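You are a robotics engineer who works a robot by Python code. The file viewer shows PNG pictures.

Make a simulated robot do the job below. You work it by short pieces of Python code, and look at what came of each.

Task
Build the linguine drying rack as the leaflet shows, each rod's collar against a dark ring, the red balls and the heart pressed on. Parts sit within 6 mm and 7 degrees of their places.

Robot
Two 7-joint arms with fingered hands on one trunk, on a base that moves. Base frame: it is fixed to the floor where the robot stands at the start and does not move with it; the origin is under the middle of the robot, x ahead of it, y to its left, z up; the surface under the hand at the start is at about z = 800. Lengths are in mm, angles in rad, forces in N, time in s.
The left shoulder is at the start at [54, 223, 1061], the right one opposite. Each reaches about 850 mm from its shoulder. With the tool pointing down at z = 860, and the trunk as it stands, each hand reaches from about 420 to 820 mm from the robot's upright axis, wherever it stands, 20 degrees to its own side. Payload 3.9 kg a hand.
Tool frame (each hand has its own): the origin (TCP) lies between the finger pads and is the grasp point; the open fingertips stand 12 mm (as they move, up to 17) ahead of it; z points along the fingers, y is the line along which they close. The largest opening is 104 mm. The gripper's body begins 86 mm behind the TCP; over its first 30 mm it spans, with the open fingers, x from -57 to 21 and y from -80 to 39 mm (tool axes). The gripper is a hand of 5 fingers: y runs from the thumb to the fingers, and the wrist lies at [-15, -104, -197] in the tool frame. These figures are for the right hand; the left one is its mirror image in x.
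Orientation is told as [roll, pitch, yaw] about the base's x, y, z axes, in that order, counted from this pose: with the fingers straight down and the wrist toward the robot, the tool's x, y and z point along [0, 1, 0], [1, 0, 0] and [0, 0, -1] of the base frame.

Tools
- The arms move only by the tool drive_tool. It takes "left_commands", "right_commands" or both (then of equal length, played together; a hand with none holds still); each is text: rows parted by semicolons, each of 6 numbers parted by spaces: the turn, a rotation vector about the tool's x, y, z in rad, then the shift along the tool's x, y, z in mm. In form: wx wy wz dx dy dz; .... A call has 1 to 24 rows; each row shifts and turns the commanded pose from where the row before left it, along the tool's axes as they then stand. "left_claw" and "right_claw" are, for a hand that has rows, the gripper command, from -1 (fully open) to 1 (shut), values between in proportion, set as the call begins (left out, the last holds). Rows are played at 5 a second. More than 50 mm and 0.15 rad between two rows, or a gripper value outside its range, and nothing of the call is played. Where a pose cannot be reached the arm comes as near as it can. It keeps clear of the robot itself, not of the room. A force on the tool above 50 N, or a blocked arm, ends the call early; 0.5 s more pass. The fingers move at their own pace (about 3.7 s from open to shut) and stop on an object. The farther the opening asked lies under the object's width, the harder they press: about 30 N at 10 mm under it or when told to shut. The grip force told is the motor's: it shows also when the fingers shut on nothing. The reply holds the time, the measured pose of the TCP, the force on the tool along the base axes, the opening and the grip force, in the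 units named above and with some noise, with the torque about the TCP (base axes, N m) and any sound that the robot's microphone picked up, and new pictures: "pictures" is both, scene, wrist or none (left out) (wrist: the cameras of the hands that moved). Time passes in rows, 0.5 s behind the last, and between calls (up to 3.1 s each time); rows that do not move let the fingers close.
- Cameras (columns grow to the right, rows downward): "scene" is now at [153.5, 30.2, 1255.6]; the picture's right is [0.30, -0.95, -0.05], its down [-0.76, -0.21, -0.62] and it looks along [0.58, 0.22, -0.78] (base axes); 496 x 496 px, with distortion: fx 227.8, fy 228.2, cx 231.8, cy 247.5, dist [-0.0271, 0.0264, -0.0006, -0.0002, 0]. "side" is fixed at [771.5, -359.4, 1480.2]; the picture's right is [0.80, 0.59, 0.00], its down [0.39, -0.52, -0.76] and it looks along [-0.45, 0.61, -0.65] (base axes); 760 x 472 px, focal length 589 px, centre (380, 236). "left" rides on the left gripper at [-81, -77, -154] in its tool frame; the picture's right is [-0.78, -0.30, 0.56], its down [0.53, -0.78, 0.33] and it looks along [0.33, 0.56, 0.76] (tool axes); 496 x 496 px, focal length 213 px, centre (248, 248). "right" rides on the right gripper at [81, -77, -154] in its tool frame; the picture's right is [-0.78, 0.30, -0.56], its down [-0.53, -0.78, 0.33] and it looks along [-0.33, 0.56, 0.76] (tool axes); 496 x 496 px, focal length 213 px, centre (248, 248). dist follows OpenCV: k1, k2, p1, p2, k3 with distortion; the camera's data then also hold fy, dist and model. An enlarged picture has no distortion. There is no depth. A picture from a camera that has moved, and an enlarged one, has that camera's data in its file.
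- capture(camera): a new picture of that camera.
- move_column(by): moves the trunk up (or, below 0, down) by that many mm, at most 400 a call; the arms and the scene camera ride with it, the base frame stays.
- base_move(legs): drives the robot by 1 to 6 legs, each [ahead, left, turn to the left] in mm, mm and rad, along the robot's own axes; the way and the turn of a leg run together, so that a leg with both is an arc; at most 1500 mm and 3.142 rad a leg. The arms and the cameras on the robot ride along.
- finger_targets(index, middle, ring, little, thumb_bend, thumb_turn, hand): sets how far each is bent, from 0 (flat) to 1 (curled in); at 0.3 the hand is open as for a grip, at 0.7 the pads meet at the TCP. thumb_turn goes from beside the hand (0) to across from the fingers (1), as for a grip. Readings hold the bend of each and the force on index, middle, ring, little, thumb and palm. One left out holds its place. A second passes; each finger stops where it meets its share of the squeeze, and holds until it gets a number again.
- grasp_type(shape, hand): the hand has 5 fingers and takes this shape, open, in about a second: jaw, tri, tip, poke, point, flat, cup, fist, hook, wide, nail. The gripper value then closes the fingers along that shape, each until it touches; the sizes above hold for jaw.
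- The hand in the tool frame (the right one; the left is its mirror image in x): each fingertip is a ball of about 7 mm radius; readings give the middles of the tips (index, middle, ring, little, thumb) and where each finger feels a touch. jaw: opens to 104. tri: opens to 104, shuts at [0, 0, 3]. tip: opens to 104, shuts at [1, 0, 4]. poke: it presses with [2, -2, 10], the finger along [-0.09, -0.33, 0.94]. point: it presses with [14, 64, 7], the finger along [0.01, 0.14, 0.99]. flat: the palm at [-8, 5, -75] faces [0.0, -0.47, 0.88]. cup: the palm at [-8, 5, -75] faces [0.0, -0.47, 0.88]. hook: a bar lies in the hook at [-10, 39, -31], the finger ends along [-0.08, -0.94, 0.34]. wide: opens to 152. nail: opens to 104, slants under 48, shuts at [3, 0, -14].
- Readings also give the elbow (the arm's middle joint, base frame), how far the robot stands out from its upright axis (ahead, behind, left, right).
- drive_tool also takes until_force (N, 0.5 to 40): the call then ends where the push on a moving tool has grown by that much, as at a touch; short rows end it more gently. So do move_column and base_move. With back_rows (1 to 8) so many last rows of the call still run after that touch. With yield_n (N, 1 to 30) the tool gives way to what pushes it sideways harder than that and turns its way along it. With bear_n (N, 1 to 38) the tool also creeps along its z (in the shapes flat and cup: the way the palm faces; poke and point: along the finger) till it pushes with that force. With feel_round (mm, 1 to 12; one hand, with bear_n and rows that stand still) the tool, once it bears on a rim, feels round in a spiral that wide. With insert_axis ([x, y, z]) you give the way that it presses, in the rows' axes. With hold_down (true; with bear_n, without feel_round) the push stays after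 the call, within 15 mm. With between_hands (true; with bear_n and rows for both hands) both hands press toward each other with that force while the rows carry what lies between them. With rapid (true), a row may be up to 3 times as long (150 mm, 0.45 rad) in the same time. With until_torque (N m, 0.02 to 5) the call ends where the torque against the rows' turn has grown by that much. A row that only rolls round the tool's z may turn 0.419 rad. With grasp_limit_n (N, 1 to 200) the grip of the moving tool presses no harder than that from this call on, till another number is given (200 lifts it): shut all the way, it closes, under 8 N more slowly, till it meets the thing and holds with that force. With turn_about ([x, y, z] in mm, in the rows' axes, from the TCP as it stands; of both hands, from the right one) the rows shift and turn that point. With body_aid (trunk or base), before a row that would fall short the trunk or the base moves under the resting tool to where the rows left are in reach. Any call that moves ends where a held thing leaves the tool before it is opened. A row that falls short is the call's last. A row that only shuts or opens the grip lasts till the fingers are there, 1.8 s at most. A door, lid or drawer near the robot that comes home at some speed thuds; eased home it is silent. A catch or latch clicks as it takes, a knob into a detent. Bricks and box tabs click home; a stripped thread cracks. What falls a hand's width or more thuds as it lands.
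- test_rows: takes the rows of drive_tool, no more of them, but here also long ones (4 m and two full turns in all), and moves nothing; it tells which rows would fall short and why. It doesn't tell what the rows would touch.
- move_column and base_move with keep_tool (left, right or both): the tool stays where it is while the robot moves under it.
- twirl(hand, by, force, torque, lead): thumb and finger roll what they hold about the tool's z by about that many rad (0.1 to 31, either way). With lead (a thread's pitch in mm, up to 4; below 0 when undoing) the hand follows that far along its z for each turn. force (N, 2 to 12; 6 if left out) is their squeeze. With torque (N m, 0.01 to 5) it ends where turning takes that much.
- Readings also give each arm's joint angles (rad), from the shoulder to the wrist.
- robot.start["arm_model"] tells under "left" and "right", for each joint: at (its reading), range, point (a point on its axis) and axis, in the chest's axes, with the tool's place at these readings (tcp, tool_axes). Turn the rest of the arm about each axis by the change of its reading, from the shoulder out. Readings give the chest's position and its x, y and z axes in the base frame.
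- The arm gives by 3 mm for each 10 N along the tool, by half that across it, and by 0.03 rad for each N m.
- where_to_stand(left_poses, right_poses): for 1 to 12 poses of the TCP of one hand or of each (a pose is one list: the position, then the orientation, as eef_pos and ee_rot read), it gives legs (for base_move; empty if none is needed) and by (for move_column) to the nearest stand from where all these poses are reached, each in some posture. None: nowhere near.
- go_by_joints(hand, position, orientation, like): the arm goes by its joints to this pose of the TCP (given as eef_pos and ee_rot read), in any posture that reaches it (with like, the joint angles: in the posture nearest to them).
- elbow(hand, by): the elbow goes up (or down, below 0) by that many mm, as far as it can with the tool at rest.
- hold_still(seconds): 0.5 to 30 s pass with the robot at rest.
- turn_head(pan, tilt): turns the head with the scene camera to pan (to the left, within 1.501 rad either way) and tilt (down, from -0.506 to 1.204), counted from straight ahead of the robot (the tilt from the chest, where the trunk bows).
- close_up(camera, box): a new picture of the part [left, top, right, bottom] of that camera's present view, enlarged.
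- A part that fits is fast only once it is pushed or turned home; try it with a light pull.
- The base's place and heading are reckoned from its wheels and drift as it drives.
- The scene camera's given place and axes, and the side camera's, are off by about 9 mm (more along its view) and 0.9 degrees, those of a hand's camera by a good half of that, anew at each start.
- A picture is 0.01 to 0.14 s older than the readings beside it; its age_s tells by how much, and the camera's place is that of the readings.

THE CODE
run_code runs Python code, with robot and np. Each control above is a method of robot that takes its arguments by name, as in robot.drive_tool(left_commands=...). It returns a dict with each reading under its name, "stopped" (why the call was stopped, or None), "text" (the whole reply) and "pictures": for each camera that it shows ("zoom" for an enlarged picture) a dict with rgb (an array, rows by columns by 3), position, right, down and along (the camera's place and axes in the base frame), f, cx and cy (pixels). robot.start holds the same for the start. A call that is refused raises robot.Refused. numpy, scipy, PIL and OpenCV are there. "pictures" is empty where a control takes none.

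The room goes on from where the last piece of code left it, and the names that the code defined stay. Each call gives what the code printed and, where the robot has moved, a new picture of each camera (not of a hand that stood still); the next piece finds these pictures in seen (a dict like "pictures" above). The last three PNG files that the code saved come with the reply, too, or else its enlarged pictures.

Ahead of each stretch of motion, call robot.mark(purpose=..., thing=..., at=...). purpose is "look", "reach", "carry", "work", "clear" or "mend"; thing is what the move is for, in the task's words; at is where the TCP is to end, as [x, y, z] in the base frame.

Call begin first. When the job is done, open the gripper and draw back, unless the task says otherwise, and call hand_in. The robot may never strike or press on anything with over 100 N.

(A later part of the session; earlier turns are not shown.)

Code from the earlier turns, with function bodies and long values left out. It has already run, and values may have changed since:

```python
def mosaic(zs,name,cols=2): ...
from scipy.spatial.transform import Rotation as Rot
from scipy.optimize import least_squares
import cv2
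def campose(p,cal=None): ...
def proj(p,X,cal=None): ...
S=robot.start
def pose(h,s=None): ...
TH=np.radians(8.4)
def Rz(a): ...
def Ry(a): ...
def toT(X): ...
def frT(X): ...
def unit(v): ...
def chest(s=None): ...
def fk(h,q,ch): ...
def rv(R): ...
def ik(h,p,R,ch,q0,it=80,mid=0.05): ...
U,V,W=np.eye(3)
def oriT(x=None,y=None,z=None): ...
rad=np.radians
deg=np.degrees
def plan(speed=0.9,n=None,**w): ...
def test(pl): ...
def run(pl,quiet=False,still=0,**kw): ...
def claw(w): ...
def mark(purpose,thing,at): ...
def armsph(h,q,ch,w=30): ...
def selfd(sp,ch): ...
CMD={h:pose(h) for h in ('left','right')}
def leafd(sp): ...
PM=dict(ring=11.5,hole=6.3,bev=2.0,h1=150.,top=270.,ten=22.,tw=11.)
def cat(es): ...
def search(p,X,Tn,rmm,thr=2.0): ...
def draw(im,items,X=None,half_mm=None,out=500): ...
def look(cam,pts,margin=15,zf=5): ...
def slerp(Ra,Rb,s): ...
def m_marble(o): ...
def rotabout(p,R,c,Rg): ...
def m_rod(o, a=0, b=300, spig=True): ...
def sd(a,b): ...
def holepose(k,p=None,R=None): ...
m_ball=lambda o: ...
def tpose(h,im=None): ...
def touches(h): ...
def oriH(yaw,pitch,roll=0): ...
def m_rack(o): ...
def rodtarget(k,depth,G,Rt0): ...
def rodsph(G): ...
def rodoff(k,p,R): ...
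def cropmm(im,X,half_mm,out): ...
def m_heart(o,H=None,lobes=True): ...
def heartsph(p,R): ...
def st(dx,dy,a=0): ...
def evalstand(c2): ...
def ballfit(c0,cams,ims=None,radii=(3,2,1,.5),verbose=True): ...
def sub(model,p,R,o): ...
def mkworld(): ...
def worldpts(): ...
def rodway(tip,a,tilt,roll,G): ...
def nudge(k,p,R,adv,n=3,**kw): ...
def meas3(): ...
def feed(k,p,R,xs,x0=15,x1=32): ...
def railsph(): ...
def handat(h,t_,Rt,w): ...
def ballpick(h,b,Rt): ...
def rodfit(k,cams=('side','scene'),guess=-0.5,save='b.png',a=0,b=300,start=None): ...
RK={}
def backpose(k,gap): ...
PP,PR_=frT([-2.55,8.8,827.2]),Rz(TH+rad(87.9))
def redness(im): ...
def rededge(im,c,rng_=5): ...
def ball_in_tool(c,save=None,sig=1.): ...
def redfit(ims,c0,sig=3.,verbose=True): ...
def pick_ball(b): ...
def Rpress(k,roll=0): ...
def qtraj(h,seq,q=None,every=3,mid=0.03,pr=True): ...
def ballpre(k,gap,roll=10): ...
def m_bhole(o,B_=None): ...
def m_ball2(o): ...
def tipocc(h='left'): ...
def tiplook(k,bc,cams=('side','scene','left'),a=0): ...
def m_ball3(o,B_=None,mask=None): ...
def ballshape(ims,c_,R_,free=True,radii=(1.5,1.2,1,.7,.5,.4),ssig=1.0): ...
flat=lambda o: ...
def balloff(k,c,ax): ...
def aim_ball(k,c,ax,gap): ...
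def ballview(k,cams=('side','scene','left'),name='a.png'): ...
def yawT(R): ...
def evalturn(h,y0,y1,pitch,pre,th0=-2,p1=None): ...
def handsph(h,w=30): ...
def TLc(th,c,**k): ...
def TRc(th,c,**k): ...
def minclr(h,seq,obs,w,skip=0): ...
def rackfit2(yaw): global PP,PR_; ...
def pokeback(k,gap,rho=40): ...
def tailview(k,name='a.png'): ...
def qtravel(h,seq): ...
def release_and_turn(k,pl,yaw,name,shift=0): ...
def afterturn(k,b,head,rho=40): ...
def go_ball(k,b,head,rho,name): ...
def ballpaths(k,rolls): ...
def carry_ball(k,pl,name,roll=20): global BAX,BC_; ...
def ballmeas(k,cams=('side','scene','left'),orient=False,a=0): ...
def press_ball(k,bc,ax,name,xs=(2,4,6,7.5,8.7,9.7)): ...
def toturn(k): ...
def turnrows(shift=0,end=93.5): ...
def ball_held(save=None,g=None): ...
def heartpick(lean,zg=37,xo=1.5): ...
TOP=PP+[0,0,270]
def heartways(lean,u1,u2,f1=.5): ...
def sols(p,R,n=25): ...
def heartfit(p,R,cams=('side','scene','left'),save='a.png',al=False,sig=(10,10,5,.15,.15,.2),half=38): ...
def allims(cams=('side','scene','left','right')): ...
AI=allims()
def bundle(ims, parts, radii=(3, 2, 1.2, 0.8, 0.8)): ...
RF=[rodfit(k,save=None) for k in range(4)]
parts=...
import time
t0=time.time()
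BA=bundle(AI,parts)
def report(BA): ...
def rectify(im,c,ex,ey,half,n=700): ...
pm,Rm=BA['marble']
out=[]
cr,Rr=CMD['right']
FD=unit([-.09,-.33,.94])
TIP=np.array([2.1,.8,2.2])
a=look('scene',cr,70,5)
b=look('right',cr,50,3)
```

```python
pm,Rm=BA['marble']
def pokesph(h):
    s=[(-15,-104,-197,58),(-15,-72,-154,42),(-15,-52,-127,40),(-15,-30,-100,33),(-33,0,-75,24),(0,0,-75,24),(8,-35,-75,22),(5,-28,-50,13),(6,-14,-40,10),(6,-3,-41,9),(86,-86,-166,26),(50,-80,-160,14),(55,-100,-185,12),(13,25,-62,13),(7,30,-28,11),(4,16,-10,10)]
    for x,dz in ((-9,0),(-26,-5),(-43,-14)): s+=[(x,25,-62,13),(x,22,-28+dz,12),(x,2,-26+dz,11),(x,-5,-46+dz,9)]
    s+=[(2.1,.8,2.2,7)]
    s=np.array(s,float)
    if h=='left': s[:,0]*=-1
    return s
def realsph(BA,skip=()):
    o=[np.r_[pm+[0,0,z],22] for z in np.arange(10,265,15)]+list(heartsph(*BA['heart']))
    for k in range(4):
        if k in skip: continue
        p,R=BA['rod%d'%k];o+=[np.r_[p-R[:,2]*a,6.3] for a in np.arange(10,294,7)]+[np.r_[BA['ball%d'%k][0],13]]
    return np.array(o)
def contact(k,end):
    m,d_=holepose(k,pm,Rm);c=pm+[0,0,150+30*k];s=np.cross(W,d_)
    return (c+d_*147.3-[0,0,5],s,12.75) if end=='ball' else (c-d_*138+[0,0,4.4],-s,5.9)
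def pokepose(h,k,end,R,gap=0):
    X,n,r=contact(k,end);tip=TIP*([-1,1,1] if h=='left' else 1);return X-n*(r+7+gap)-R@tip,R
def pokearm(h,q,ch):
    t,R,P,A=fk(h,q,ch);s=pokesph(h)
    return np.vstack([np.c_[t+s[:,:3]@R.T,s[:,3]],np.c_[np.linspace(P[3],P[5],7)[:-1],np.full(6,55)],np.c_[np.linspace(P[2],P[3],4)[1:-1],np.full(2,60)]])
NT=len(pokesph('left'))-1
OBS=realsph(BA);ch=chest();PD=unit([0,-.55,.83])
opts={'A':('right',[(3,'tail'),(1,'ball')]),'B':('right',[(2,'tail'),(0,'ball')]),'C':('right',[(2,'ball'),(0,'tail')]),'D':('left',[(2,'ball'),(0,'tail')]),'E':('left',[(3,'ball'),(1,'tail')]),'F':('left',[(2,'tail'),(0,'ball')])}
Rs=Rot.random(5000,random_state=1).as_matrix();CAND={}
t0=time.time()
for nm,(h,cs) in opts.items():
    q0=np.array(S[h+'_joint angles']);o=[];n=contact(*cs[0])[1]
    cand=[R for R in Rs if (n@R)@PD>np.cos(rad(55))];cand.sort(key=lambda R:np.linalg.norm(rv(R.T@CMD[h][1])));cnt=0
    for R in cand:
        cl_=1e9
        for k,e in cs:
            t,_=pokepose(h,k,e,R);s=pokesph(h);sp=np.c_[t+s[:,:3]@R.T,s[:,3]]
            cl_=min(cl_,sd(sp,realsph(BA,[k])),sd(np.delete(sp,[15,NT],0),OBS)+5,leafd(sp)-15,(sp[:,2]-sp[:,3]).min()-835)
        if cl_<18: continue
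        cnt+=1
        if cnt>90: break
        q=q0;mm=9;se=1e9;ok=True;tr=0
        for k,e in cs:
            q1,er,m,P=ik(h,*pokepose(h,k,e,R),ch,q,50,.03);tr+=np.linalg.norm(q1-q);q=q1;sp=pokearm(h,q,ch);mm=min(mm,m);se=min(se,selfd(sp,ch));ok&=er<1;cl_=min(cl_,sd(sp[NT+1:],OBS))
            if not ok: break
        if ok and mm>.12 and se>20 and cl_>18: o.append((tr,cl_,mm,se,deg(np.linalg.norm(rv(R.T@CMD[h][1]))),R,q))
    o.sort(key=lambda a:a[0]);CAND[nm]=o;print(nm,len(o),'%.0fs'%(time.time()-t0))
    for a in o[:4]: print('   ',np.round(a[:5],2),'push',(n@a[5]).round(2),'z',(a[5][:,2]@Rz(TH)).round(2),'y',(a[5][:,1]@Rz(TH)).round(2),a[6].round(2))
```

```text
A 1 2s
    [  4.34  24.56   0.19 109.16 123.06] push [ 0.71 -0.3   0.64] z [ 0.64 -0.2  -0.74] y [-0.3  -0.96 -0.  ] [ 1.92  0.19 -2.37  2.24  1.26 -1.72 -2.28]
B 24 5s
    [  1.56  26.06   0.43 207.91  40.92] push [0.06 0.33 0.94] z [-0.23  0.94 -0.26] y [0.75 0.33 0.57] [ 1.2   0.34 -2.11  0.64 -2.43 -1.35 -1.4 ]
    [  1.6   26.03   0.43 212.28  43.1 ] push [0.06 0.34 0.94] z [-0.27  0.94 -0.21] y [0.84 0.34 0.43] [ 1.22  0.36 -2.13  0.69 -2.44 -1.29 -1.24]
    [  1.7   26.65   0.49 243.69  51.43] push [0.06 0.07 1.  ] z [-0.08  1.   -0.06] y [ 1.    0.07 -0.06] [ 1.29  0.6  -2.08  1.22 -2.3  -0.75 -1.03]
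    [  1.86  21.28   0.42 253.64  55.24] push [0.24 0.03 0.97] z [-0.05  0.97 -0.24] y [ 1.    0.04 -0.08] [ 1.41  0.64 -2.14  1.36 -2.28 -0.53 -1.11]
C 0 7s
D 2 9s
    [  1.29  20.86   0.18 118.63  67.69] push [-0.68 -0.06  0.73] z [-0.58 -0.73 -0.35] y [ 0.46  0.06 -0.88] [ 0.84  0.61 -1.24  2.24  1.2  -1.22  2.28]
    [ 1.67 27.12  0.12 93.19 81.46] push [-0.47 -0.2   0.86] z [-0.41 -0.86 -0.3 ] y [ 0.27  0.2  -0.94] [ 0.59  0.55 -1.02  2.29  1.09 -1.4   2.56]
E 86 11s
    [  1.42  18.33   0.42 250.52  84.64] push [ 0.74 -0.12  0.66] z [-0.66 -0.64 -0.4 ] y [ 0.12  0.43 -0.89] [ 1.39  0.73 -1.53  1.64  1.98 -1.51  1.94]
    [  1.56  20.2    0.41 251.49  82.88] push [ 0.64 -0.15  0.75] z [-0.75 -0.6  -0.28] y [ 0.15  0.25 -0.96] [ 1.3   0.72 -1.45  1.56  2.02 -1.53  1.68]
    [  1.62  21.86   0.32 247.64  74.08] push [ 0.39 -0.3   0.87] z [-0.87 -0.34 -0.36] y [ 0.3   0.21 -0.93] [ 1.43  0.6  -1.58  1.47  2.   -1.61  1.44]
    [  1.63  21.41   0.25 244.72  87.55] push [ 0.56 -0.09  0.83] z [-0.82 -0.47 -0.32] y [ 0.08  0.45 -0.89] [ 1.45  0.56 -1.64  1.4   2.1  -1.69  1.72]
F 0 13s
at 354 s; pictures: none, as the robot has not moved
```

```python
WJ=46;IT=np.array([-6,WJ/2+7,4.])
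def jawpose(k,end,R,gap=0):
    X,n,r=contact(k,end);return X-n*(r+7+gap)-R@IT,R
q0=np.array(S['left_joint angles']);o=[]
for lean in (45,55,65,75,85):
  for yaw in (-30,-15,0,15,30):
    for pit in (-30,-15,0,15,30):
        R=oriH(yaw,pit)@Ry(rad(-lean));q=q0;tr=0;mm=9;cl_=1e9;se=1e9;ok=True;own=1e9
        for k,e in opts['E'][1]:
            t,_=jawpose(k,e,R);q1,er,m,P=ik('left',t,R,ch,q,50,.03);tr+=np.linalg.norm(q1-q);q=q1;sp=armsph('left',q,ch,WJ);mm=min(mm,m);se=min(se,selfd(sp,ch));ok&=er<1
            cl_=min(cl_,sd(sp,realsph(BA,[k])));own=min(own,sd(np.delete(sp,[15,16],0),OBS))
        if ok and mm>.15 and cl_>14: o.append((tr,cl_,own,mm,se,lean,yaw,pit,q))
o.sort(key=lambda a:a[0]+.012*(abs(a[6])+abs(a[7])))
for a in o[:14]: print(np.round(a[:8],2),a[8].round(2))
print('right')
q0=np.array(S['right_joint angles']);o=[]
for az in (0,10,20,30):
  for el in (-25,-15,-5,5):
    for ro in (-15,0,15,30):
        z=np.array([-np.sin(rad(az))*np.cos(rad(el)),np.cos(rad(az))*np.cos(rad(el)),np.sin(rad(el))]);y=unit(np.cross(z,W));R=oriT(y=y,z=z)@Rz(rad(-ro))
        q=q0;tr=0;mm=9;cl_=1e9;ok=True;lf=1e9
        for k,e in opts['B'][1]:
            q1,er,m,P=ik('right',*pokepose('right',k,e,R),ch,q,50,.03);tr+=np.linalg.norm(q1-q);q=q1;sp=pokearm('right',q,ch);mm=min(mm,m);ok&=er<1;cl_=min(cl_,sd(sp,realsph(BA,[k])));lf=min(lf,leafd(sp))
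        if ok and mm>.15 and cl_>20: o.append((tr,cl_,lf,mm,az,el,ro,q,(contact(2,'tail')[1]@R).round(2),sd(sp,realsph(BA,[0,2]))))
o.sort(key=lambda a:a[0])
for a in o[:14]: print(np.round(a[:7],2),a[7].round(2),a[8],round(a[9]))
```

```text
[  1.5   15.69  -2.02   0.21 164.97  45.     0.   -30.  ] [ 1.09  1.11 -1.3   2.3   1.21 -0.93  1.78]
[  1.7   21.4   -2.84   0.17 155.5   55.     0.   -30.  ] [ 0.95  1.18 -1.26  2.33  1.12 -0.74  1.87]
[  1.83  14.92   2.68   0.21 169.33  45.   -15.   -15.  ] [ 1.07  1.18 -1.35  2.28  1.2  -0.72  1.38]
[  1.72  17.09   0.58   0.36 202.31  45.   -15.   -30.  ] [ 1.14  1.09 -1.3   2.15  1.53 -0.94  1.31]
[  2.06  22.02   1.98   0.23 173.85  55.   -15.   -15.  ] [ 0.98  1.23 -1.36  2.25  1.28 -0.5   1.32]
[  1.9   20.81  -0.61   0.34 200.93  55.   -15.   -30.  ] [ 1.03  1.16 -1.28  2.16  1.58 -0.76  1.29]
[  2.29  18.88   4.47   0.16 150.33  55.   -15.     0.  ] [ 0.81  1.27 -1.32  2.3   0.72 -0.28  1.57]
[  2.1   21.16  -1.75   0.32 197.82  65.   -15.   -30.  ] [ 0.92  1.21 -1.27  2.16  1.66 -0.57  1.24]
[  2.33  19.75   1.21   0.25 176.11  65.   -15.   -15.  ] [ 0.91  1.26 -1.39  2.22  1.46 -0.28  1.17]
[  1.97  17.96   2.59   0.53 228.44  45.   -30.   -30.  ] [ 1.13  1.01 -1.25  1.99  1.75 -1.08  0.91]
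[  2.18  18.39   4.29   0.39 210.96  45.   -30.   -15.  ] [ 1.08  1.13 -1.3   2.12  1.63 -0.78  0.81]
[  2.57  16.36   3.48   0.3  165.96  75.   -15.     0.  ] [ 0.66  1.24 -1.34  2.13  0.66  0.17  1.71]
[  2.64  21.31   4.     0.23 159.96  65.   -15.     0.  ] [ 0.74  1.26 -1.34  2.22  0.81 -0.05  1.51]
[  2.15  21.01   1.63   0.53 227.85  55.   -30.   -30.  ] [ 0.99  1.05 -1.16  1.98  1.84 -0.98  0.87]
right
[  1.45  21.31  84.69   0.56   0.   -15.    30.  ] [ 1.22  0.57 -2.    1.12 -2.3  -0.91 -1.62] [0.23 0.13 0.97] 21
[  1.48  46.6   74.24   0.46  10.   -15.    30.  ] [ 1.25  0.45 -2.1   0.87 -2.4  -1.15 -1.42] [0.13 0.28 0.95] 47
[ 1.49 34.32 69.17  0.51 10.   -5.   30.  ] [ 1.13  0.37 -2.03  0.7  -2.35 -1.3  -1.34] [-0.01  0.19  0.98] 34
[ 1.52 37.1  72.63  0.49 10.   -5.   15.  ] [ 1.22  0.48 -2.07  0.93 -2.36 -1.07 -1.19] [0.04 0.19 0.98] 42
[ 1.53 27.   66.25  0.55 10.    5.   15.  ] [ 1.11  0.41 -2.01  0.78 -2.31 -1.22 -1.11] [-0.13  0.14  0.98] 32
[  1.55  36.51  78.69   0.38  10.   -25.    30.  ] [ 1.37  0.5  -2.18  1.02 -2.44 -0.99 -1.47] [0.27 0.36 0.89] 37
[  1.59  45.8   78.71   0.42  10.   -15.    15.  ] [ 1.33  0.53 -2.14  1.07 -2.39 -0.92 -1.25] [0.2  0.23 0.95] 48
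[ 1.65 26.91 71.72  0.49 10.    5.    0.  ] [ 1.2   0.49 -2.07  0.96 -2.34 -1.04 -0.92] [-0.09  0.17  0.98] 39
[  1.66  41.78  68.21   0.33  20.   -25.    30.  ] [ 1.33  0.35 -2.23  0.71 -2.53 -1.26 -1.32] [0.17 0.49 0.85] 52
[  1.7   44.55  68.76   0.35  20.   -15.    15.  ] [ 1.31  0.39 -2.21  0.78 -2.49 -1.18 -1.08] [0.15 0.39 0.91] 56
[ 1.7  37.06 78.63  0.43 10.   -5.    0.  ] [ 1.31  0.54 -2.14  1.09 -2.37 -0.88 -0.98] [0.09 0.17 0.98] 43
[  1.71  43.11  84.21   0.33  10.   -25.    15.  ] [ 1.45  0.55 -2.22  1.19 -2.42 -0.76 -1.3 ] [0.36 0.27 0.89] 43
[  1.73  49.15  73.75   0.26  20.   -25.    15.  ] [ 1.43  0.43 -2.29  0.94 -2.53 -1.02 -1.15] [0.3  0.43 0.85] 62
[ 1.75 35.36 63.46  0.42 20.   -5.   15.  ] [ 1.19  0.32 -2.14  0.6  -2.44 -1.34 -0.99] [-0.01  0.35  0.94] 37
at 354 s; pictures: none, as the robot has not moved
```

```python
def rori(az,el,ro):
    z=np.array([-np.sin(rad(az))*np.cos(rad(el)),np.cos(rad(az))*np.cos(rad(el)),np.sin(rad(el))]);return oriT(y=unit(np.cross(z,W)),z=z)@Rz(rad(-ro))
RB=rori(12,-15,15);RE=oriH(-15,-12)@Ry(rad(-55))
cl,Rl=CMD['left'];cr,Rr=CMD['right']
tl,_=jawpose(3,'ball',RE,8);tr_,_=pokepose('right',2,'tail',RB,13)
WL=[(cl-Rl[:,2]*28,Rl),(frT([-8,110,1150]),slerp(Rl,RE,.6)),(tl-RE[:,2]*42,RE),(tl,RE)]
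WR=[(frT([110,-265,1065]),slerp(Rr,RB,.7)),(frT([155,-140,1048]),RB),(tr_,RB)]
pl=plan(left=WL,right=WR,speed=.8);print(len(pl['left']))
def chk(pl,wl=WJ):
    ch=chest();O=realsph(BA)
    for h in pl:
        q=np.array(S[h+'_joint angles']);o=[]
        for w_ in pl[h]:
            q1,e,m,P=ik(h,*w_,ch,q,12,.03);dq=np.abs(q1-q).max();q=q1;sp=pokearm(h,q,ch) if h=='right' else armsph(h,q,ch,wl)
            o.append((sd(sp,O),e,m,selfd(sp,ch),leafd(sp),(sp[:,2]-sp[:,3]).min(),dq))
        o=np.array(o);print(h,'rack',o[:,0].round().astype(int).tolist(),'e %.1f margin %.2f self %.0f leaf %.0f low %.0f dq %.2f'%(o[:,1].max(),*o[:,2:6].min(0),o[:,6].max()),q.round(2))
chk(pl);test(pl)
```

```text
14
left rack [15, 19, 21, 29, 40, 54, 47, 37, 31, 32, 35, 19, 7, 3] e 0.0 margin 0.11 self 115 leaf 220 low 1023 dq 0.21 [ 1.18  1.29 -1.41  2.27  1.44 -0.51  1.25]
right rack [137, 134, 135, 140, 148, 155, 151, 146, 140, 113, 77, 43, 21, 10] e 0.0 margin 0.26 self 255 leaf 115 low 895 dq 0.13 [ 1.49  0.63 -2.15  1.26 -2.45 -0.85 -1.17]
every row is in reach
left fingertips at the last pose, as now bent (base frame): [[495.0, 119.0, 1064.0], [493.0, 129.0, 1050.0], [492.0, 142.0, 1040.0], [495.0, 161.0, 1033.0], [445.0, 129.0, 1070.0]]
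right fingertips at the last pose, as now bent (base frame): [[633.0, -35.0, 1041.0], [650.0, -84.0, 1042.0], [655.0, -95.0, 1029.0], [660.0, -103.0, 1018.0], [644.0, -76.0, 1055.0]]
at 354 s; pictures: scene, side
```

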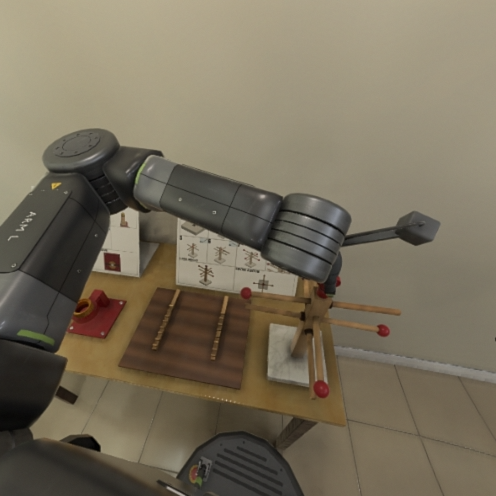

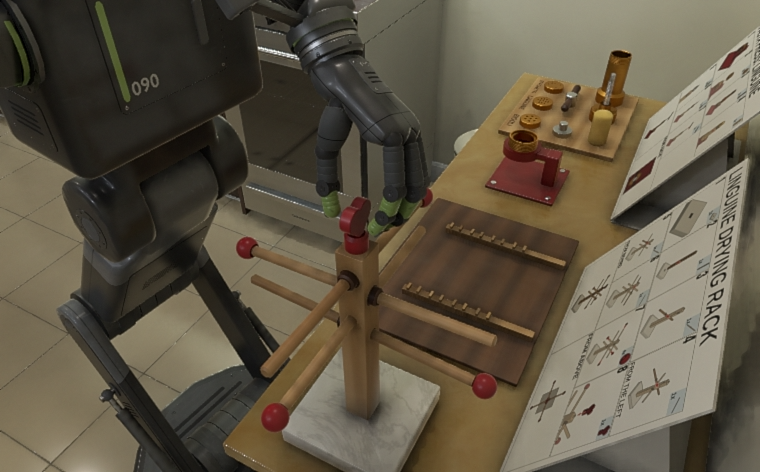

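```python
WJ=50;IT=np.array([-6,WJ/2+7,4.])
tl,_=jawpose(3,'ball',RE,11)
WL=[(cl-Rl[:,2]*28,Rl),(frT([-4,110,1150]),slerp(Rl,RE,.6)),(tl-RE[:,2]*42,RE),(tl,RE)]
pl=plan(left=WL,right=WR,speed=.8);chk(pl,WJ)
mark('reach','upper two rods, to square them in their holes',tl)
run(pl,left_claw=claw(WJ));touches('left');touches('right')
def measure(cams=('side','scene','left','right'),radii=(4,3,2,1.2,.8),pr=False):
    global BA,AI
    import io,contextlib
    AI=allims(cams)
    for im in AI: im['occ']=np.vstack([armsph('left',S['left_joint angles'],chest(),S['left_grip_width']),pokearm('right',S['right_joint angles'],chest()) if S['right_shape']=='poke' else armsph('right',S['right_joint angles'],chest(),S['right_grip_width'])])
    for n in parts: parts[n][1],parts[n][2]=BA[n]
    b=io.StringIO()
    with contextlib.redirect_stdout(b): BA=bundle(AI,parts,radii)
    if pr: print(b.getvalue())
    report(BA)
def gaps(h,k):
    im=[i for i in AI if i['cam']==h][0];t,R=tpose(h,im);p,Rr_=BA['rod%d'%k];o=[]
    for f in S[h+'_fingertips']:
        X=t+R@np.array(f);a=np.clip((p-X)@Rr_[:,2],10,297);o.append(min(np.linalg.norm(X-BA['ball%d'%k][0])-12.75,np.linalg.norm(X-(p-Rr_[:,2]*a))-5.9)-7)
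    X=t+R@np.array(S[h+'_fingertips'][0]);print(h,'gaps',np.round(o,1),'index',toT(X));return X
def views(cs):
    o=[]
    for h,k,e in cs:
        X=contact(k,e)[0]
        for c in ('side','scene',h): o.append(draw(look(c,X,40,{'side':6,'scene':6}.get(c,3.5)),[(parts['rod%d'%k][0],*BA['rod%d'%k]),(m_ball,*BA['ball%d'%k])],X,40,500))
    mosaic(o,'a.png',3)
measure();Xl=gaps('left',3);Xr=gaps('right',2);views([('left',3,'ball'),('right',2,'tail')])
print(toT(contact(3,'ball')[0]),toT(contact(2,'tail')[0]))
```

```text
left rack [17, 21, 23, 31, 42, 55, 49, 39, 33, 35, 37, 21, 10, 6] e 0.1 margin 0.13 self 116 leaf 218 low 1023 dq 0.21 [ 1.18  1.29 -1.41  2.27  1.44 -0.51  1.24]
right rack [137, 134, 135, 140, 148, 155, 151, 146, 140, 113, 77, 43, 21, 10] e 0.0 margin 0.26 self 255 leaf 115 low 895 dq 0.13 [ 1.49  0.63 -2.15  1.26 -2.45 -0.85 -1.17]
t 358.1 stopped: None
  > left joints allow a turn about the tool's z of: [0.175, -2.793]
  > right joints allow a turn about the tool's z of: [1.047, -0.873]
  left T [  -0.05  162.18 1067.1 ] err [-0.07 -1.76  0.86] [0.21 0.39 0.79] F [-0.42  1.27  0.5 ] M [0.   0.   0.02]
    w 48.3 gf 0.1 ff [0.1, 0.1, 0.0, 0.1, 0.0, 0.0] q [ 1.25  1.28 -1.46  2.29  1.4  -0.52  1.33] elb [-178.  616. 1226.]
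  right T [ 136.03  -27.34 1039.9 ] err [-0.91 -0.83 -0.06] [ 0.12 -0.05  0.12] F [ 0.08 -0.11  0.7 ] M [-0.03 -0.02 -0.04]
    w 0.1 gf 0.0 ff [0.0, 0.0, 0.0, 0.0, 0.1, 0.0] q [ 1.46  0.65 -2.09  1.26 -2.51 -0.85 -1.13] elb [-155. -340. 1219.]
[[-5.8, 32.1, 4.0], [11.1, 32.4, 3.1], [26.5, 33.1, 0.2], [43.0, 33.7, -11.6], [0.1, -33.1, 2.9]] []
[[2.1, 0.8, 2.2], [-9.2, -4.5, -46.5], [-24.7, -6.9, -55.7], [-37.7, -8.6, -60.6], [6.4, -2.6, -41.5]] []
marble [ -1.41   1.87 827.02] 0.13621457128662828 post in marble [ 0.07 -0.06 -0.19] [-0.07 -0.03  0.56]
relative to marble  heart [-0.2  0.1 -0.3] [-0.2  0.1  0.8]
   0 rod mid [-2.   0.3 -0.2] ang [-1.59 -1.84] ball [163.7  -4.8  -5.9] radial 7.6 ball in rod [-0.1 -0.9 -0.9]
   1 rod mid [-2.7 -0.1 -0. ] ang [-1.65 -1.74] ball [165.   -2.6  -7.6] radial 8.0 ball in rod [ 1.8  1.8 -3. ]
   2 rod mid [-1.7 -0.3 -0.3] ang [-1.09 -1.83] ball [163.6  -3.1  -5. ] radial 5.9 ball in rod [-0.6  0.   0.1]
   3 rod mid [-1.4  0.  -0.2] ang [-1.1  -1.93] ball [163.7  -2.9  -5.3] radial 6.0 ball in rod [-0.8 -0.  -0. ]
relative to post  heart [-0.1 -0.1 -0.1] [-0.1  0.1  0.2]
   0 rod mid [-2.   0.2  0. ] ang [-2.15 -1.87] ball [163.7  -6.4  -5.8] radial 8.6 ball in rod [-0.1 -0.9 -0.9]
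   1 rod mid [-2.5 -0.1  0.2] ang [-2.21 -1.81] ball [165.1  -4.   -7.6] radial 8.6 ball in rod [ 1.8  1.8 -3. ]
   2 rod mid [-1.8 -0.1 -0.1] ang [-1.65 -1.79] ball [163.5  -4.4  -4.8] radial 6.5 ball in rod [-0.6  0.   0.1]
   3 rod mid [-1.6 -0.  -0. ] ang [-1.66 -1.86] ball [163.5  -4.4  -4.9] radial 6.6 ball in rod [-0.8 -0.  -0. ]
left gaps [ 8.9 12.5 22.8 39.7 19.9] index [  29.66  148.29 1063.47]
right gaps [10.8 60.2 73.5 83.2 53.6] index [ 136.01  -23.84 1040.55]
[  -1.7   149.15 1062.15] [ 136.56    2.09 1041.55]
at 358 s; pictures: scene, right, left, side, a.png
```

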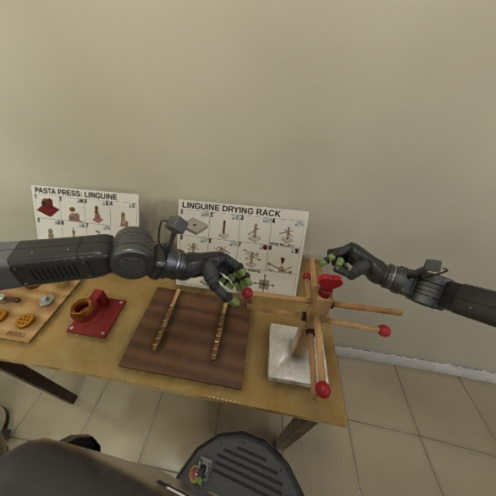

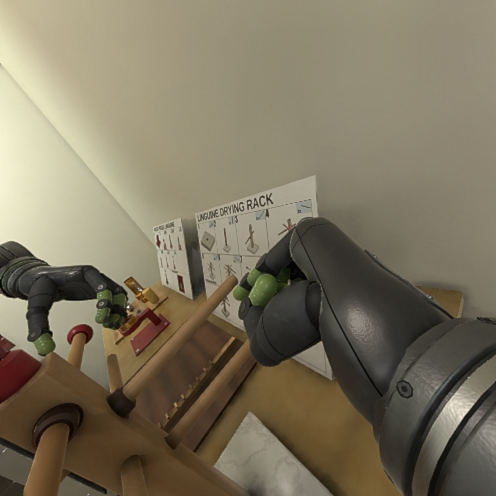

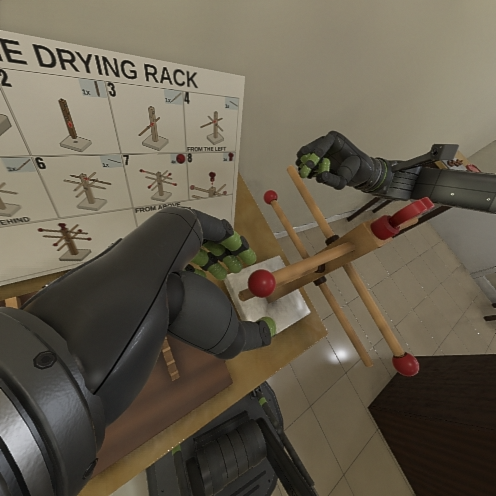

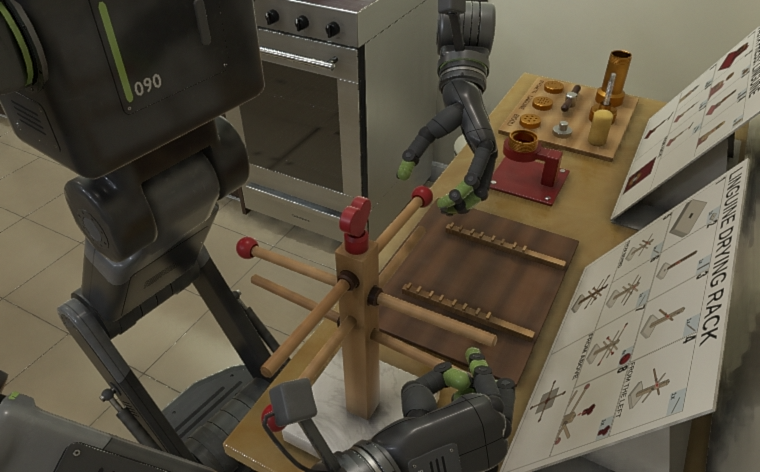

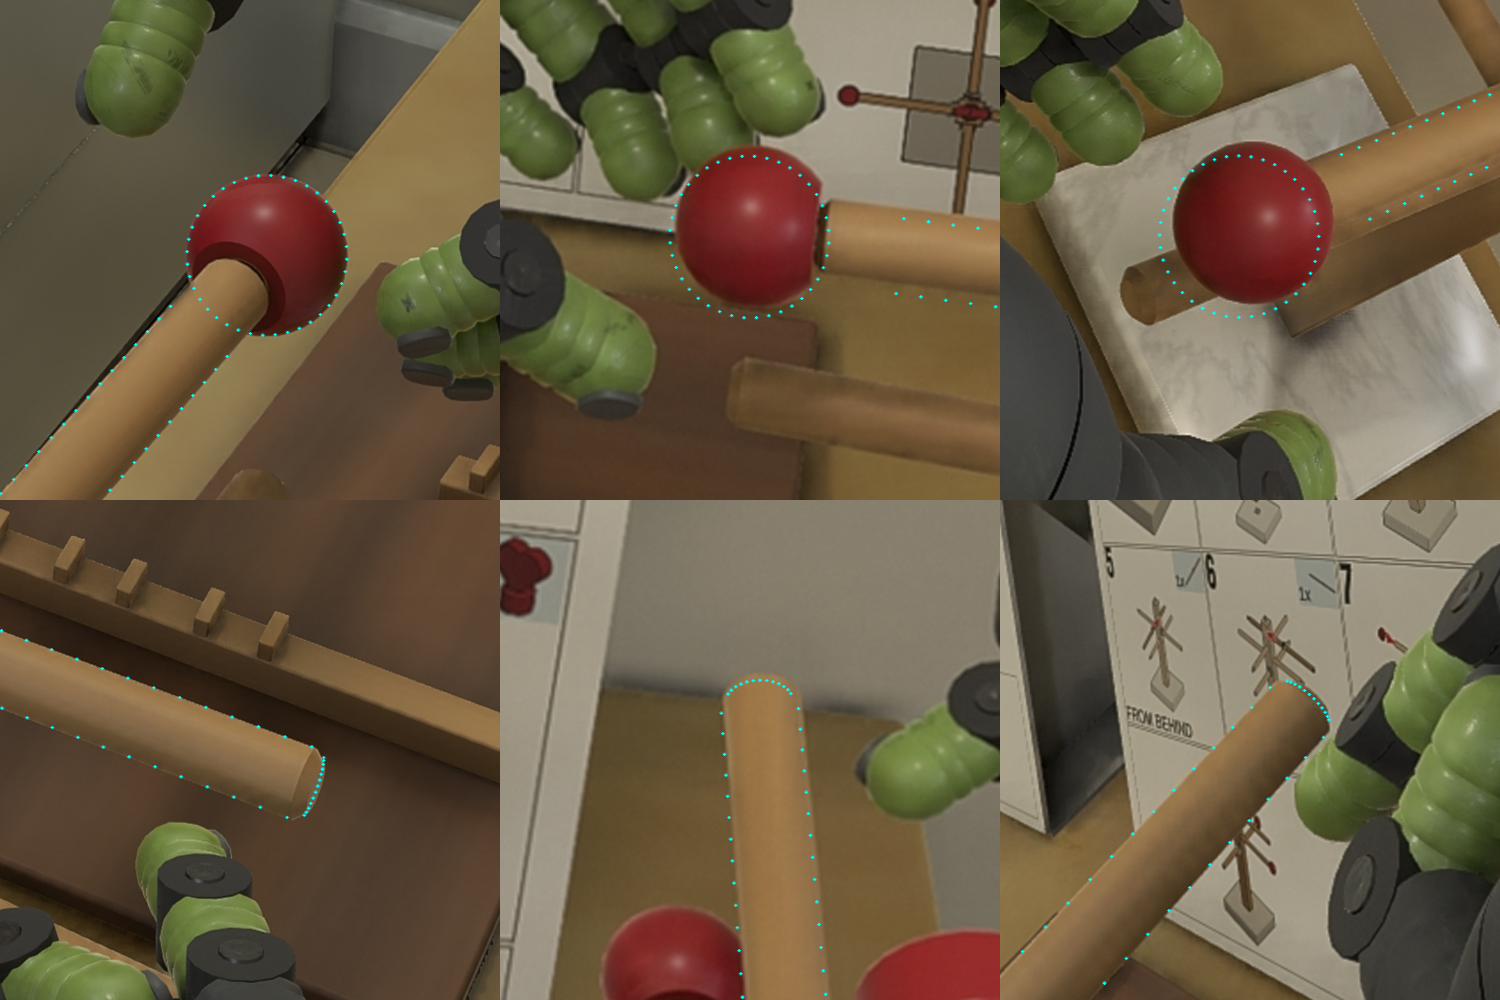

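```python
cl,Rl=CMD['left'];cr,Rr=CMD['right']
nl=contact(3,'ball')[1];nr=contact(2,'tail')[1]
pl0,pr0=pose('left')[0],pose('right')[0]
mark('work','upper two rods',cl+nl*11.2)
run({'left':[(cl+nl*a-[0,0,.8],Rl) for a in (5.5,9,11.2)],'right':[(cr+nr*a+[0,0,.5],Rr) for a in (6,9.5,11.7)]})
print((pose('left')[0]-pl0)@Rz(TH),(pose('right')[0]-pr0)@Rz(TH))
def resetballs():
    for k in range(4): BA['ball%d'%k]=(BA['rod%d'%k][0]-BA['rod%d'%k][1][:,2]*.9,np.eye(3))
def preturn(k,a): BA['rod%d'%k]=rotabout(*BA['rod%d'%k],pm+[0,0,150+30*k],Rz(rad(a)));resetballs()
preturn(2,.8);preturn(3,.8)
measure();Xl=gaps('left',3);Xr=gaps('right',2);views([('left',3,'ball'),('right',2,'tail')])
```

```text
t 359.1 stopped: None
  > left joints allow a turn about the tool's z of: [0.175, -2.793]
  > right joints allow a turn about the tool's z of: [1.047, -0.873]
  left T [  -9.84  162.91 1065.7 ] err [ 1.33 -1.    0.26] [0.21 0.39 0.79] F [-0.68  0.2   0.7 ] M [-0.01 -0.02 -0.01]
    w 48.3 gf 0.2 ff [0.0, 0.0, 0.0, 0.0, 0.0, 0.0] q [ 1.23  1.29 -1.46  2.32  1.35 -0.52  1.37] elb [-182.  618. 1220.]
  right T [ 137.5   -14.61 1041.7 ] err [0.58 0.19 1.24] [0.15 0.03 0.25] F [ 0.89 -0.13 -0.6 ] M [0.01 0.02 0.05]
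    w 0.1 gf 0.0 ff [0.0, 0.0, 0.0, 0.0, 0.0, 0.1] q [ 1.46  0.64 -2.08  1.28 -2.5  -0.82 -1.14] elb [-149. -335. 1215.]
[-9.8   0.74 -1.4 ] [ 1.47 12.72  1.8 ]
marble [ -1.8    2.03 826.85] 0.1054675971311952 post in marble [ 0.72 -0.38 -0.57] [-0.12 -0.07  1.81]
relative to marble  heart [ 0.1  0.2 -0.3] [-0.1  0.1  0.7]
   0 rod mid [-2.1  0.4 -0.3] ang [-1.55 -1.83] ball [163.9  -4.6  -6. ] radial 7.5 ball in rod [ 0.1 -0.9 -0.9]
   1 rod mid [-2.7  0.  -0.2] ang [-1.55 -1.78] ball [163.2  -4.2  -4.8] radial 6.4 ball in rod [ 0.  -0.2  0.1]
   2 rod mid [-1.9 -0.8 -0.4] ang [ 0.18 -1.86] ball [163.7  -0.3  -5.2] radial 5.2 ball in rod [-0.4 -0.   0. ]
   3 rod mid [-1.4 -0.4 -0.3] ang [ 0.03 -1.98] ball [164.1  -0.4  -5.5] radial 5.5 ball in rod [-0.5 -0.1  0. ]
relative to post  heart [-0.3  0.1  0.3] [ 0.   0.2 -1.1]
   0 rod mid [-2.6  0.5  0.3] ang [-3.35 -1.91] ball [163.1  -9.1  -5.6] radial 10.7 ball in rod [ 0.  -0.9 -0.9]
   1 rod mid [-2.8 -0.4  0.4] ang [-3.36 -1.9 ] ball [162.9  -9.3  -4.5] radial 10.4 ball in rod [ 0.  -0.2  0.1]
   2 rod mid [-1.4 -0.7  0.2] ang [-1.63 -1.78] ball [164.   -5.   -4.5] radial 6.7 ball in rod [-0.4 -0.   0. ]
   3 rod mid [-1.5  0.1  0.3] ang [-1.77 -1.86] ball [163.9  -4.6  -4.6] radial 6.5 ball in rod [-0.5 -0.1  0. ]
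left gaps [ 0.3  5.2 17.2 34.8 26.5] index [  18.2   147.16 1061.75]
right gaps [ 1.8 51.4 64.6 74.5 45.1] index [ 135.43  -11.29 1041.32]
at 359 s; pictures: scene, right, left, side, a.png
```

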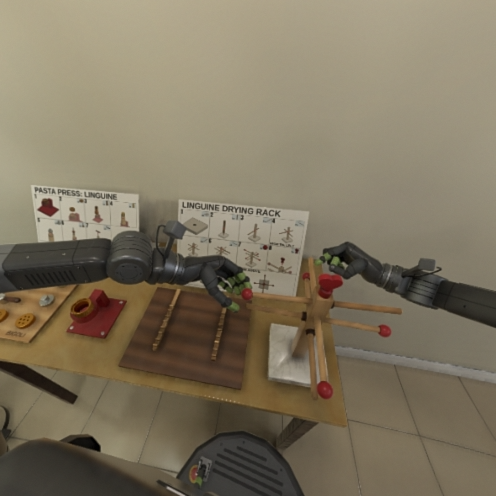

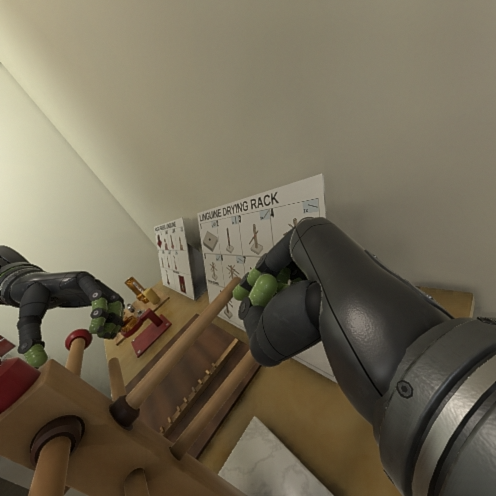

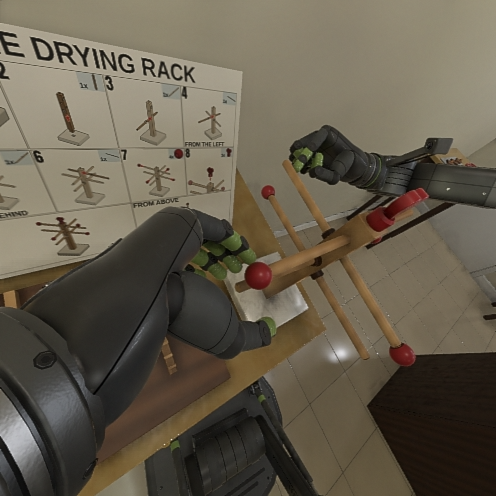

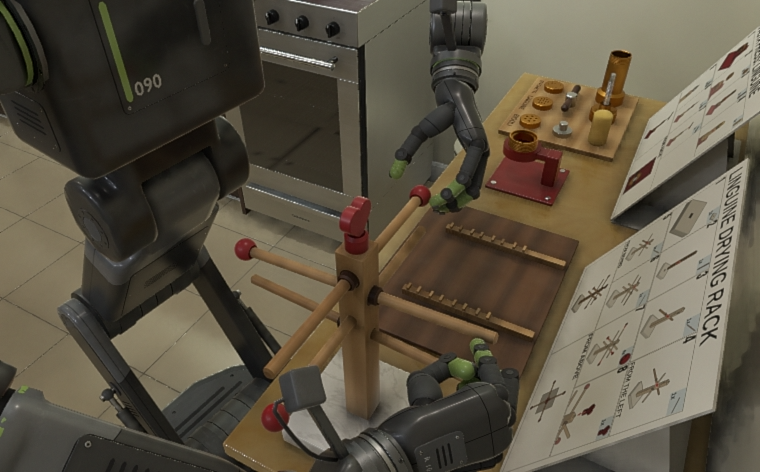

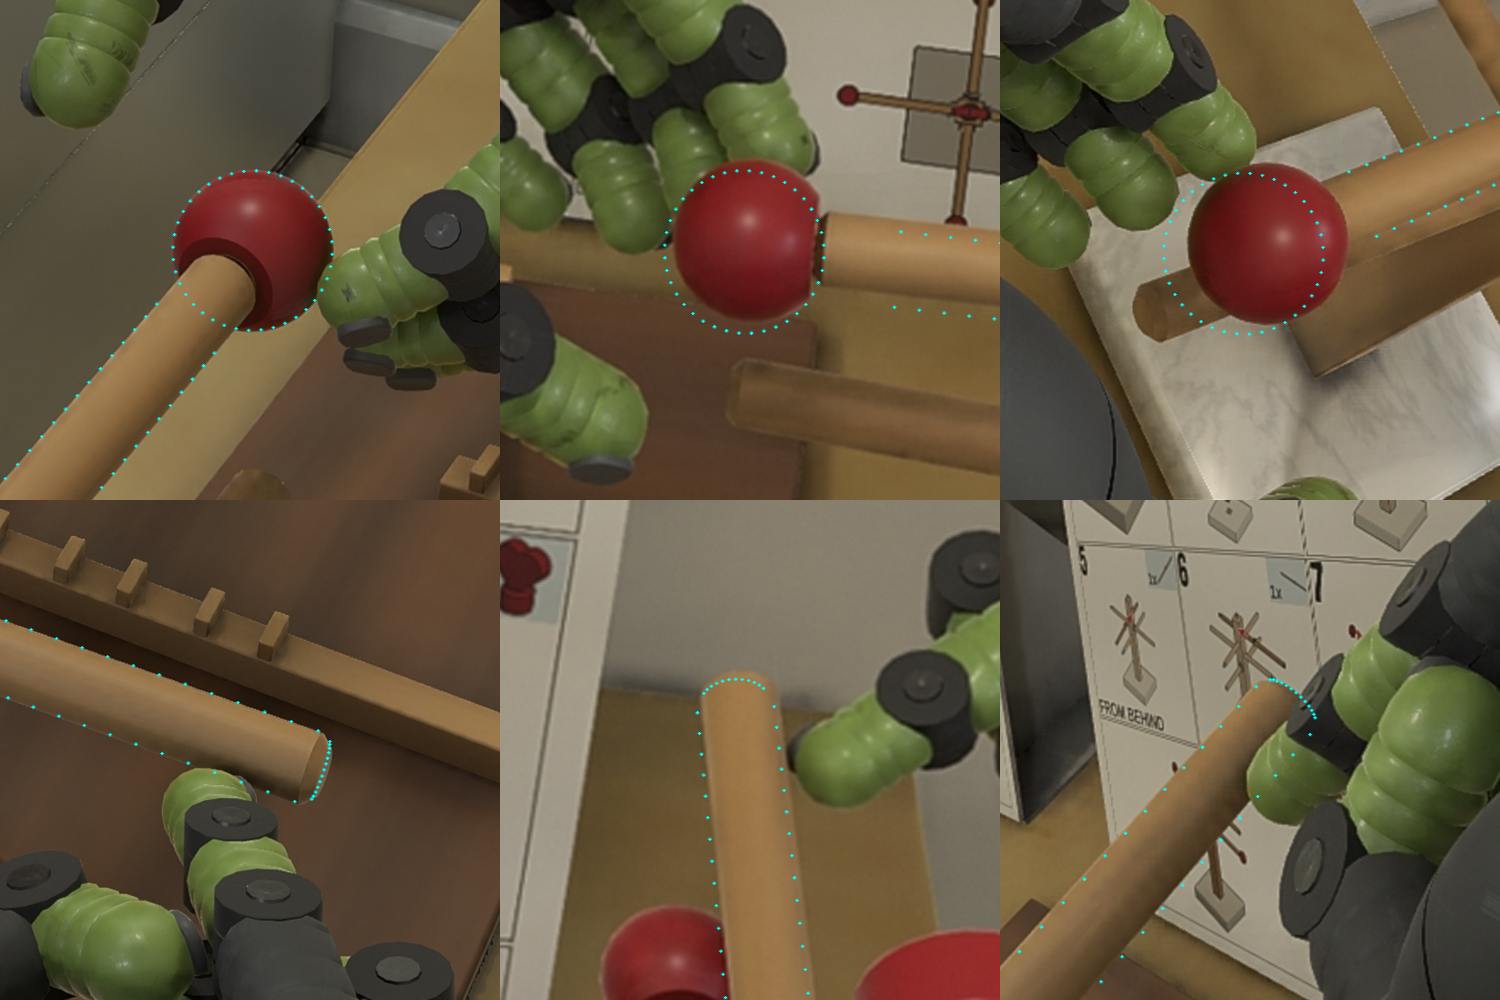

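```python
cl,Rl=CMD['left'];cr,Rr=CMD['right']
BA['post']=BA['marble']=(pm,Rm);parts['post'][3]=(1,1,1,.003,.003,.003);resetballs()
tl,_=jawpose(1,'tail',RE,13);tr_,_=pokepose('right',0,'ball',RB,14);tr_=tr_-Rz(TH)@[2,0,0]
WL=[(cl-nl*10,RE),(tl,RE)];WR=[(cr-nr*17,RB),(tr_,RB)]
pl={'left':[(cl-nl*8,RE)]+[((cl-nl*11)*(1-s)+tl*s,RE) for s in (.15,.5,.85,1)],'right':[(cr-nr*11,RB)]+[((cr-nr*20)*(1-s)+tr_*s,RB) for s in (.15,.5,.85,1)]}
chk(pl,WJ);test(pl)
```

```text
left rack [6, 10, 14, 10, 8] e 0.0 margin 0.23 self 178 leaf 199 low 973 dq 0.09 [ 1.06  1.23 -1.45  2.24  1.24 -0.44  1.33]
right rack [14, 24, 27, 12, 10] e 0.0 margin 0.38 self 238 leaf 88 low 924 dq 0.09 [ 1.33  0.53 -2.15  1.01 -2.44 -0.99 -1.2 ]
every row is in reach
left fingertips at the last pose, as now bent (base frame): [[500.0, 109.0, 1012.0], [498.0, 119.0, 999.0], [498.0, 132.0, 988.0], [499.0, 151.0, 982.0], [436.0, 120.0, 1022.0]]
right fingertips at the last pose, as now bent (base frame): [[642.0, -42.0, 972.0], [658.0, -90.0, 973.0], [664.0, -101.0, 959.0], [668.0, -109.0, 948.0], [652.0, -82.0, 986.0]]
at 359 s; pictures: scene, side
```

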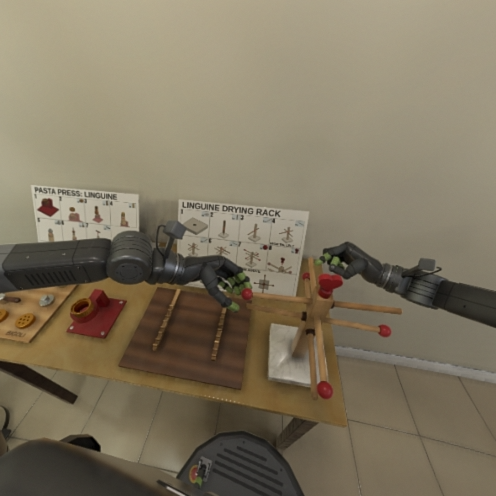

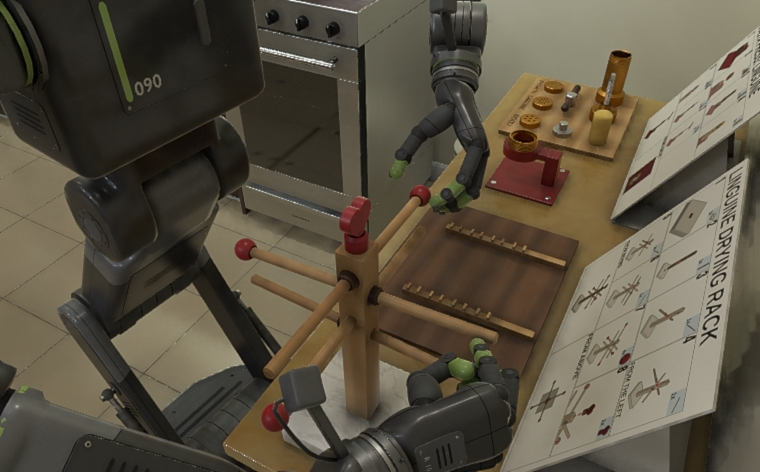

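```python
print('left vs ball 3',sd(handat('left',tl,RE,WJ),realsph(BA,[1])))
mark('reach','lower two rods, to square them in their holes',tl)
run(pl)
measure();Xl=gaps('left',1);Xr=gaps('right',0);views([('left',1,'tail'),('right',0,'ball')])
print(toT(contact(1,'tail')[0]),toT(contact(0,'ball')[0]))
```

```text
left vs ball 3 26.81527424415477
t 360.5 stopped: None
  > left joints allow a turn about the tool's z of: [0.175, -2.793]
  > right joints allow a turn about the tool's z of: [1.222, -0.524]
  left T [  -4.4   153.92 1018.7 ] err [ 0.41 -0.7   3.06] [0.04 0.38 0.88] F [ 0.32 -0.55  0.6 ] M [0.02 0.02 0.  ]
    w 48.3 gf 0.0 ff [0.1, 0.0, 0.0, 0.1, 0.0, 0.1] q [ 1.15  1.23 -1.54  2.25  1.17 -0.42  1.43] elb [-165.  606. 1203.]
  right T [144.27 -35.22 970.4 ] err [ 0.01 -0.89 -0.16] [ 0.19 -0.08  0.25] F [-0.56  0.29 -0.6 ] M [-0.01 -0.01  0.  ]
    w 0.1 gf 0.1 ff [0.0, 0.1, 0.0, 0.1, 0.0, 0.1] q [ 1.3   0.55 -2.08  1.01 -2.52 -0.98 -1.17] elb [-144. -309. 1171.]
marble [ -1.36   1.59 827.31] 0.08700865064852863 post in marble [ 0.02 -0.02 -0.26] [-0.03  0.04  0.19]
relative to marble  heart [ 0.3  0.1 -0.4] [-0.  -0.2  0.9]
   0 rod mid [-1.5  0.2 -0.2] ang [-1.59 -1.91] ball [163.1  -4.1  -5.3] radial 6.7 ball in rod [-1.3 -0.1 -0.1]
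   1 rod mid [-1.4  0.1 -0.2] ang [-1.65 -1.78] ball [163.2  -4.1  -4.9] radial 6.4 ball in rod [-1.3  0.1 -0. ]
   2 rod mid [-1.8 -0.5 -0.4] ang [-0.   -1.76] ball [163.3  -0.6  -5. ] radial 5.0 ball in rod [-0.9 -0.  -0. ]
   3 rod mid [-1.5 -0.4 -0.4] ang [ 0.03 -1.95] ball [163.5  -0.4  -5.2] radial 5.2 ball in rod [-0.9 -0.   0.3]
relative to post  heart [ 0.1 -0.  -0.1] [ 0.  -0.2  0.7]
   0 rod mid [-1.6  0.1  0.1] ang [-1.78 -1.87] ball [163.   -4.6  -4.9] radial 6.8 ball in rod [-1.3 -0.1 -0.1]
   1 rod mid [-1.3 -0.1  0. ] ang [-1.84 -1.82] ball [163.3  -4.8  -4.7] radial 6.7 ball in rod [-1.3  0.1 -0. ]
   2 rod mid [-1.6 -0.4 -0.1] ang [-0.19 -1.8 ] ball [163.5  -0.9  -4.9] radial 4.9 ball in rod [-0.9 -0.  -0. ]
   3 rod mid [-1.6 -0.3 -0.1] ang [-0.16 -1.92] ball [163.4  -0.7  -4.9] radial 4.9 ball in rod [-0.9 -0.   0.3]
left gaps [ 9.2 11.  19.8 35.5 30. ] index [  24.22  138.42 1014.8 ]
right gaps [ 9.9 59.6 73.1 82.9 52.6] index [143.41 -31.87 971.49]
[  -1.68  139.85 1011.55] [145.86   2.11 972.15]
at 361 s; pictures: scene, right, left, side, a.png
```

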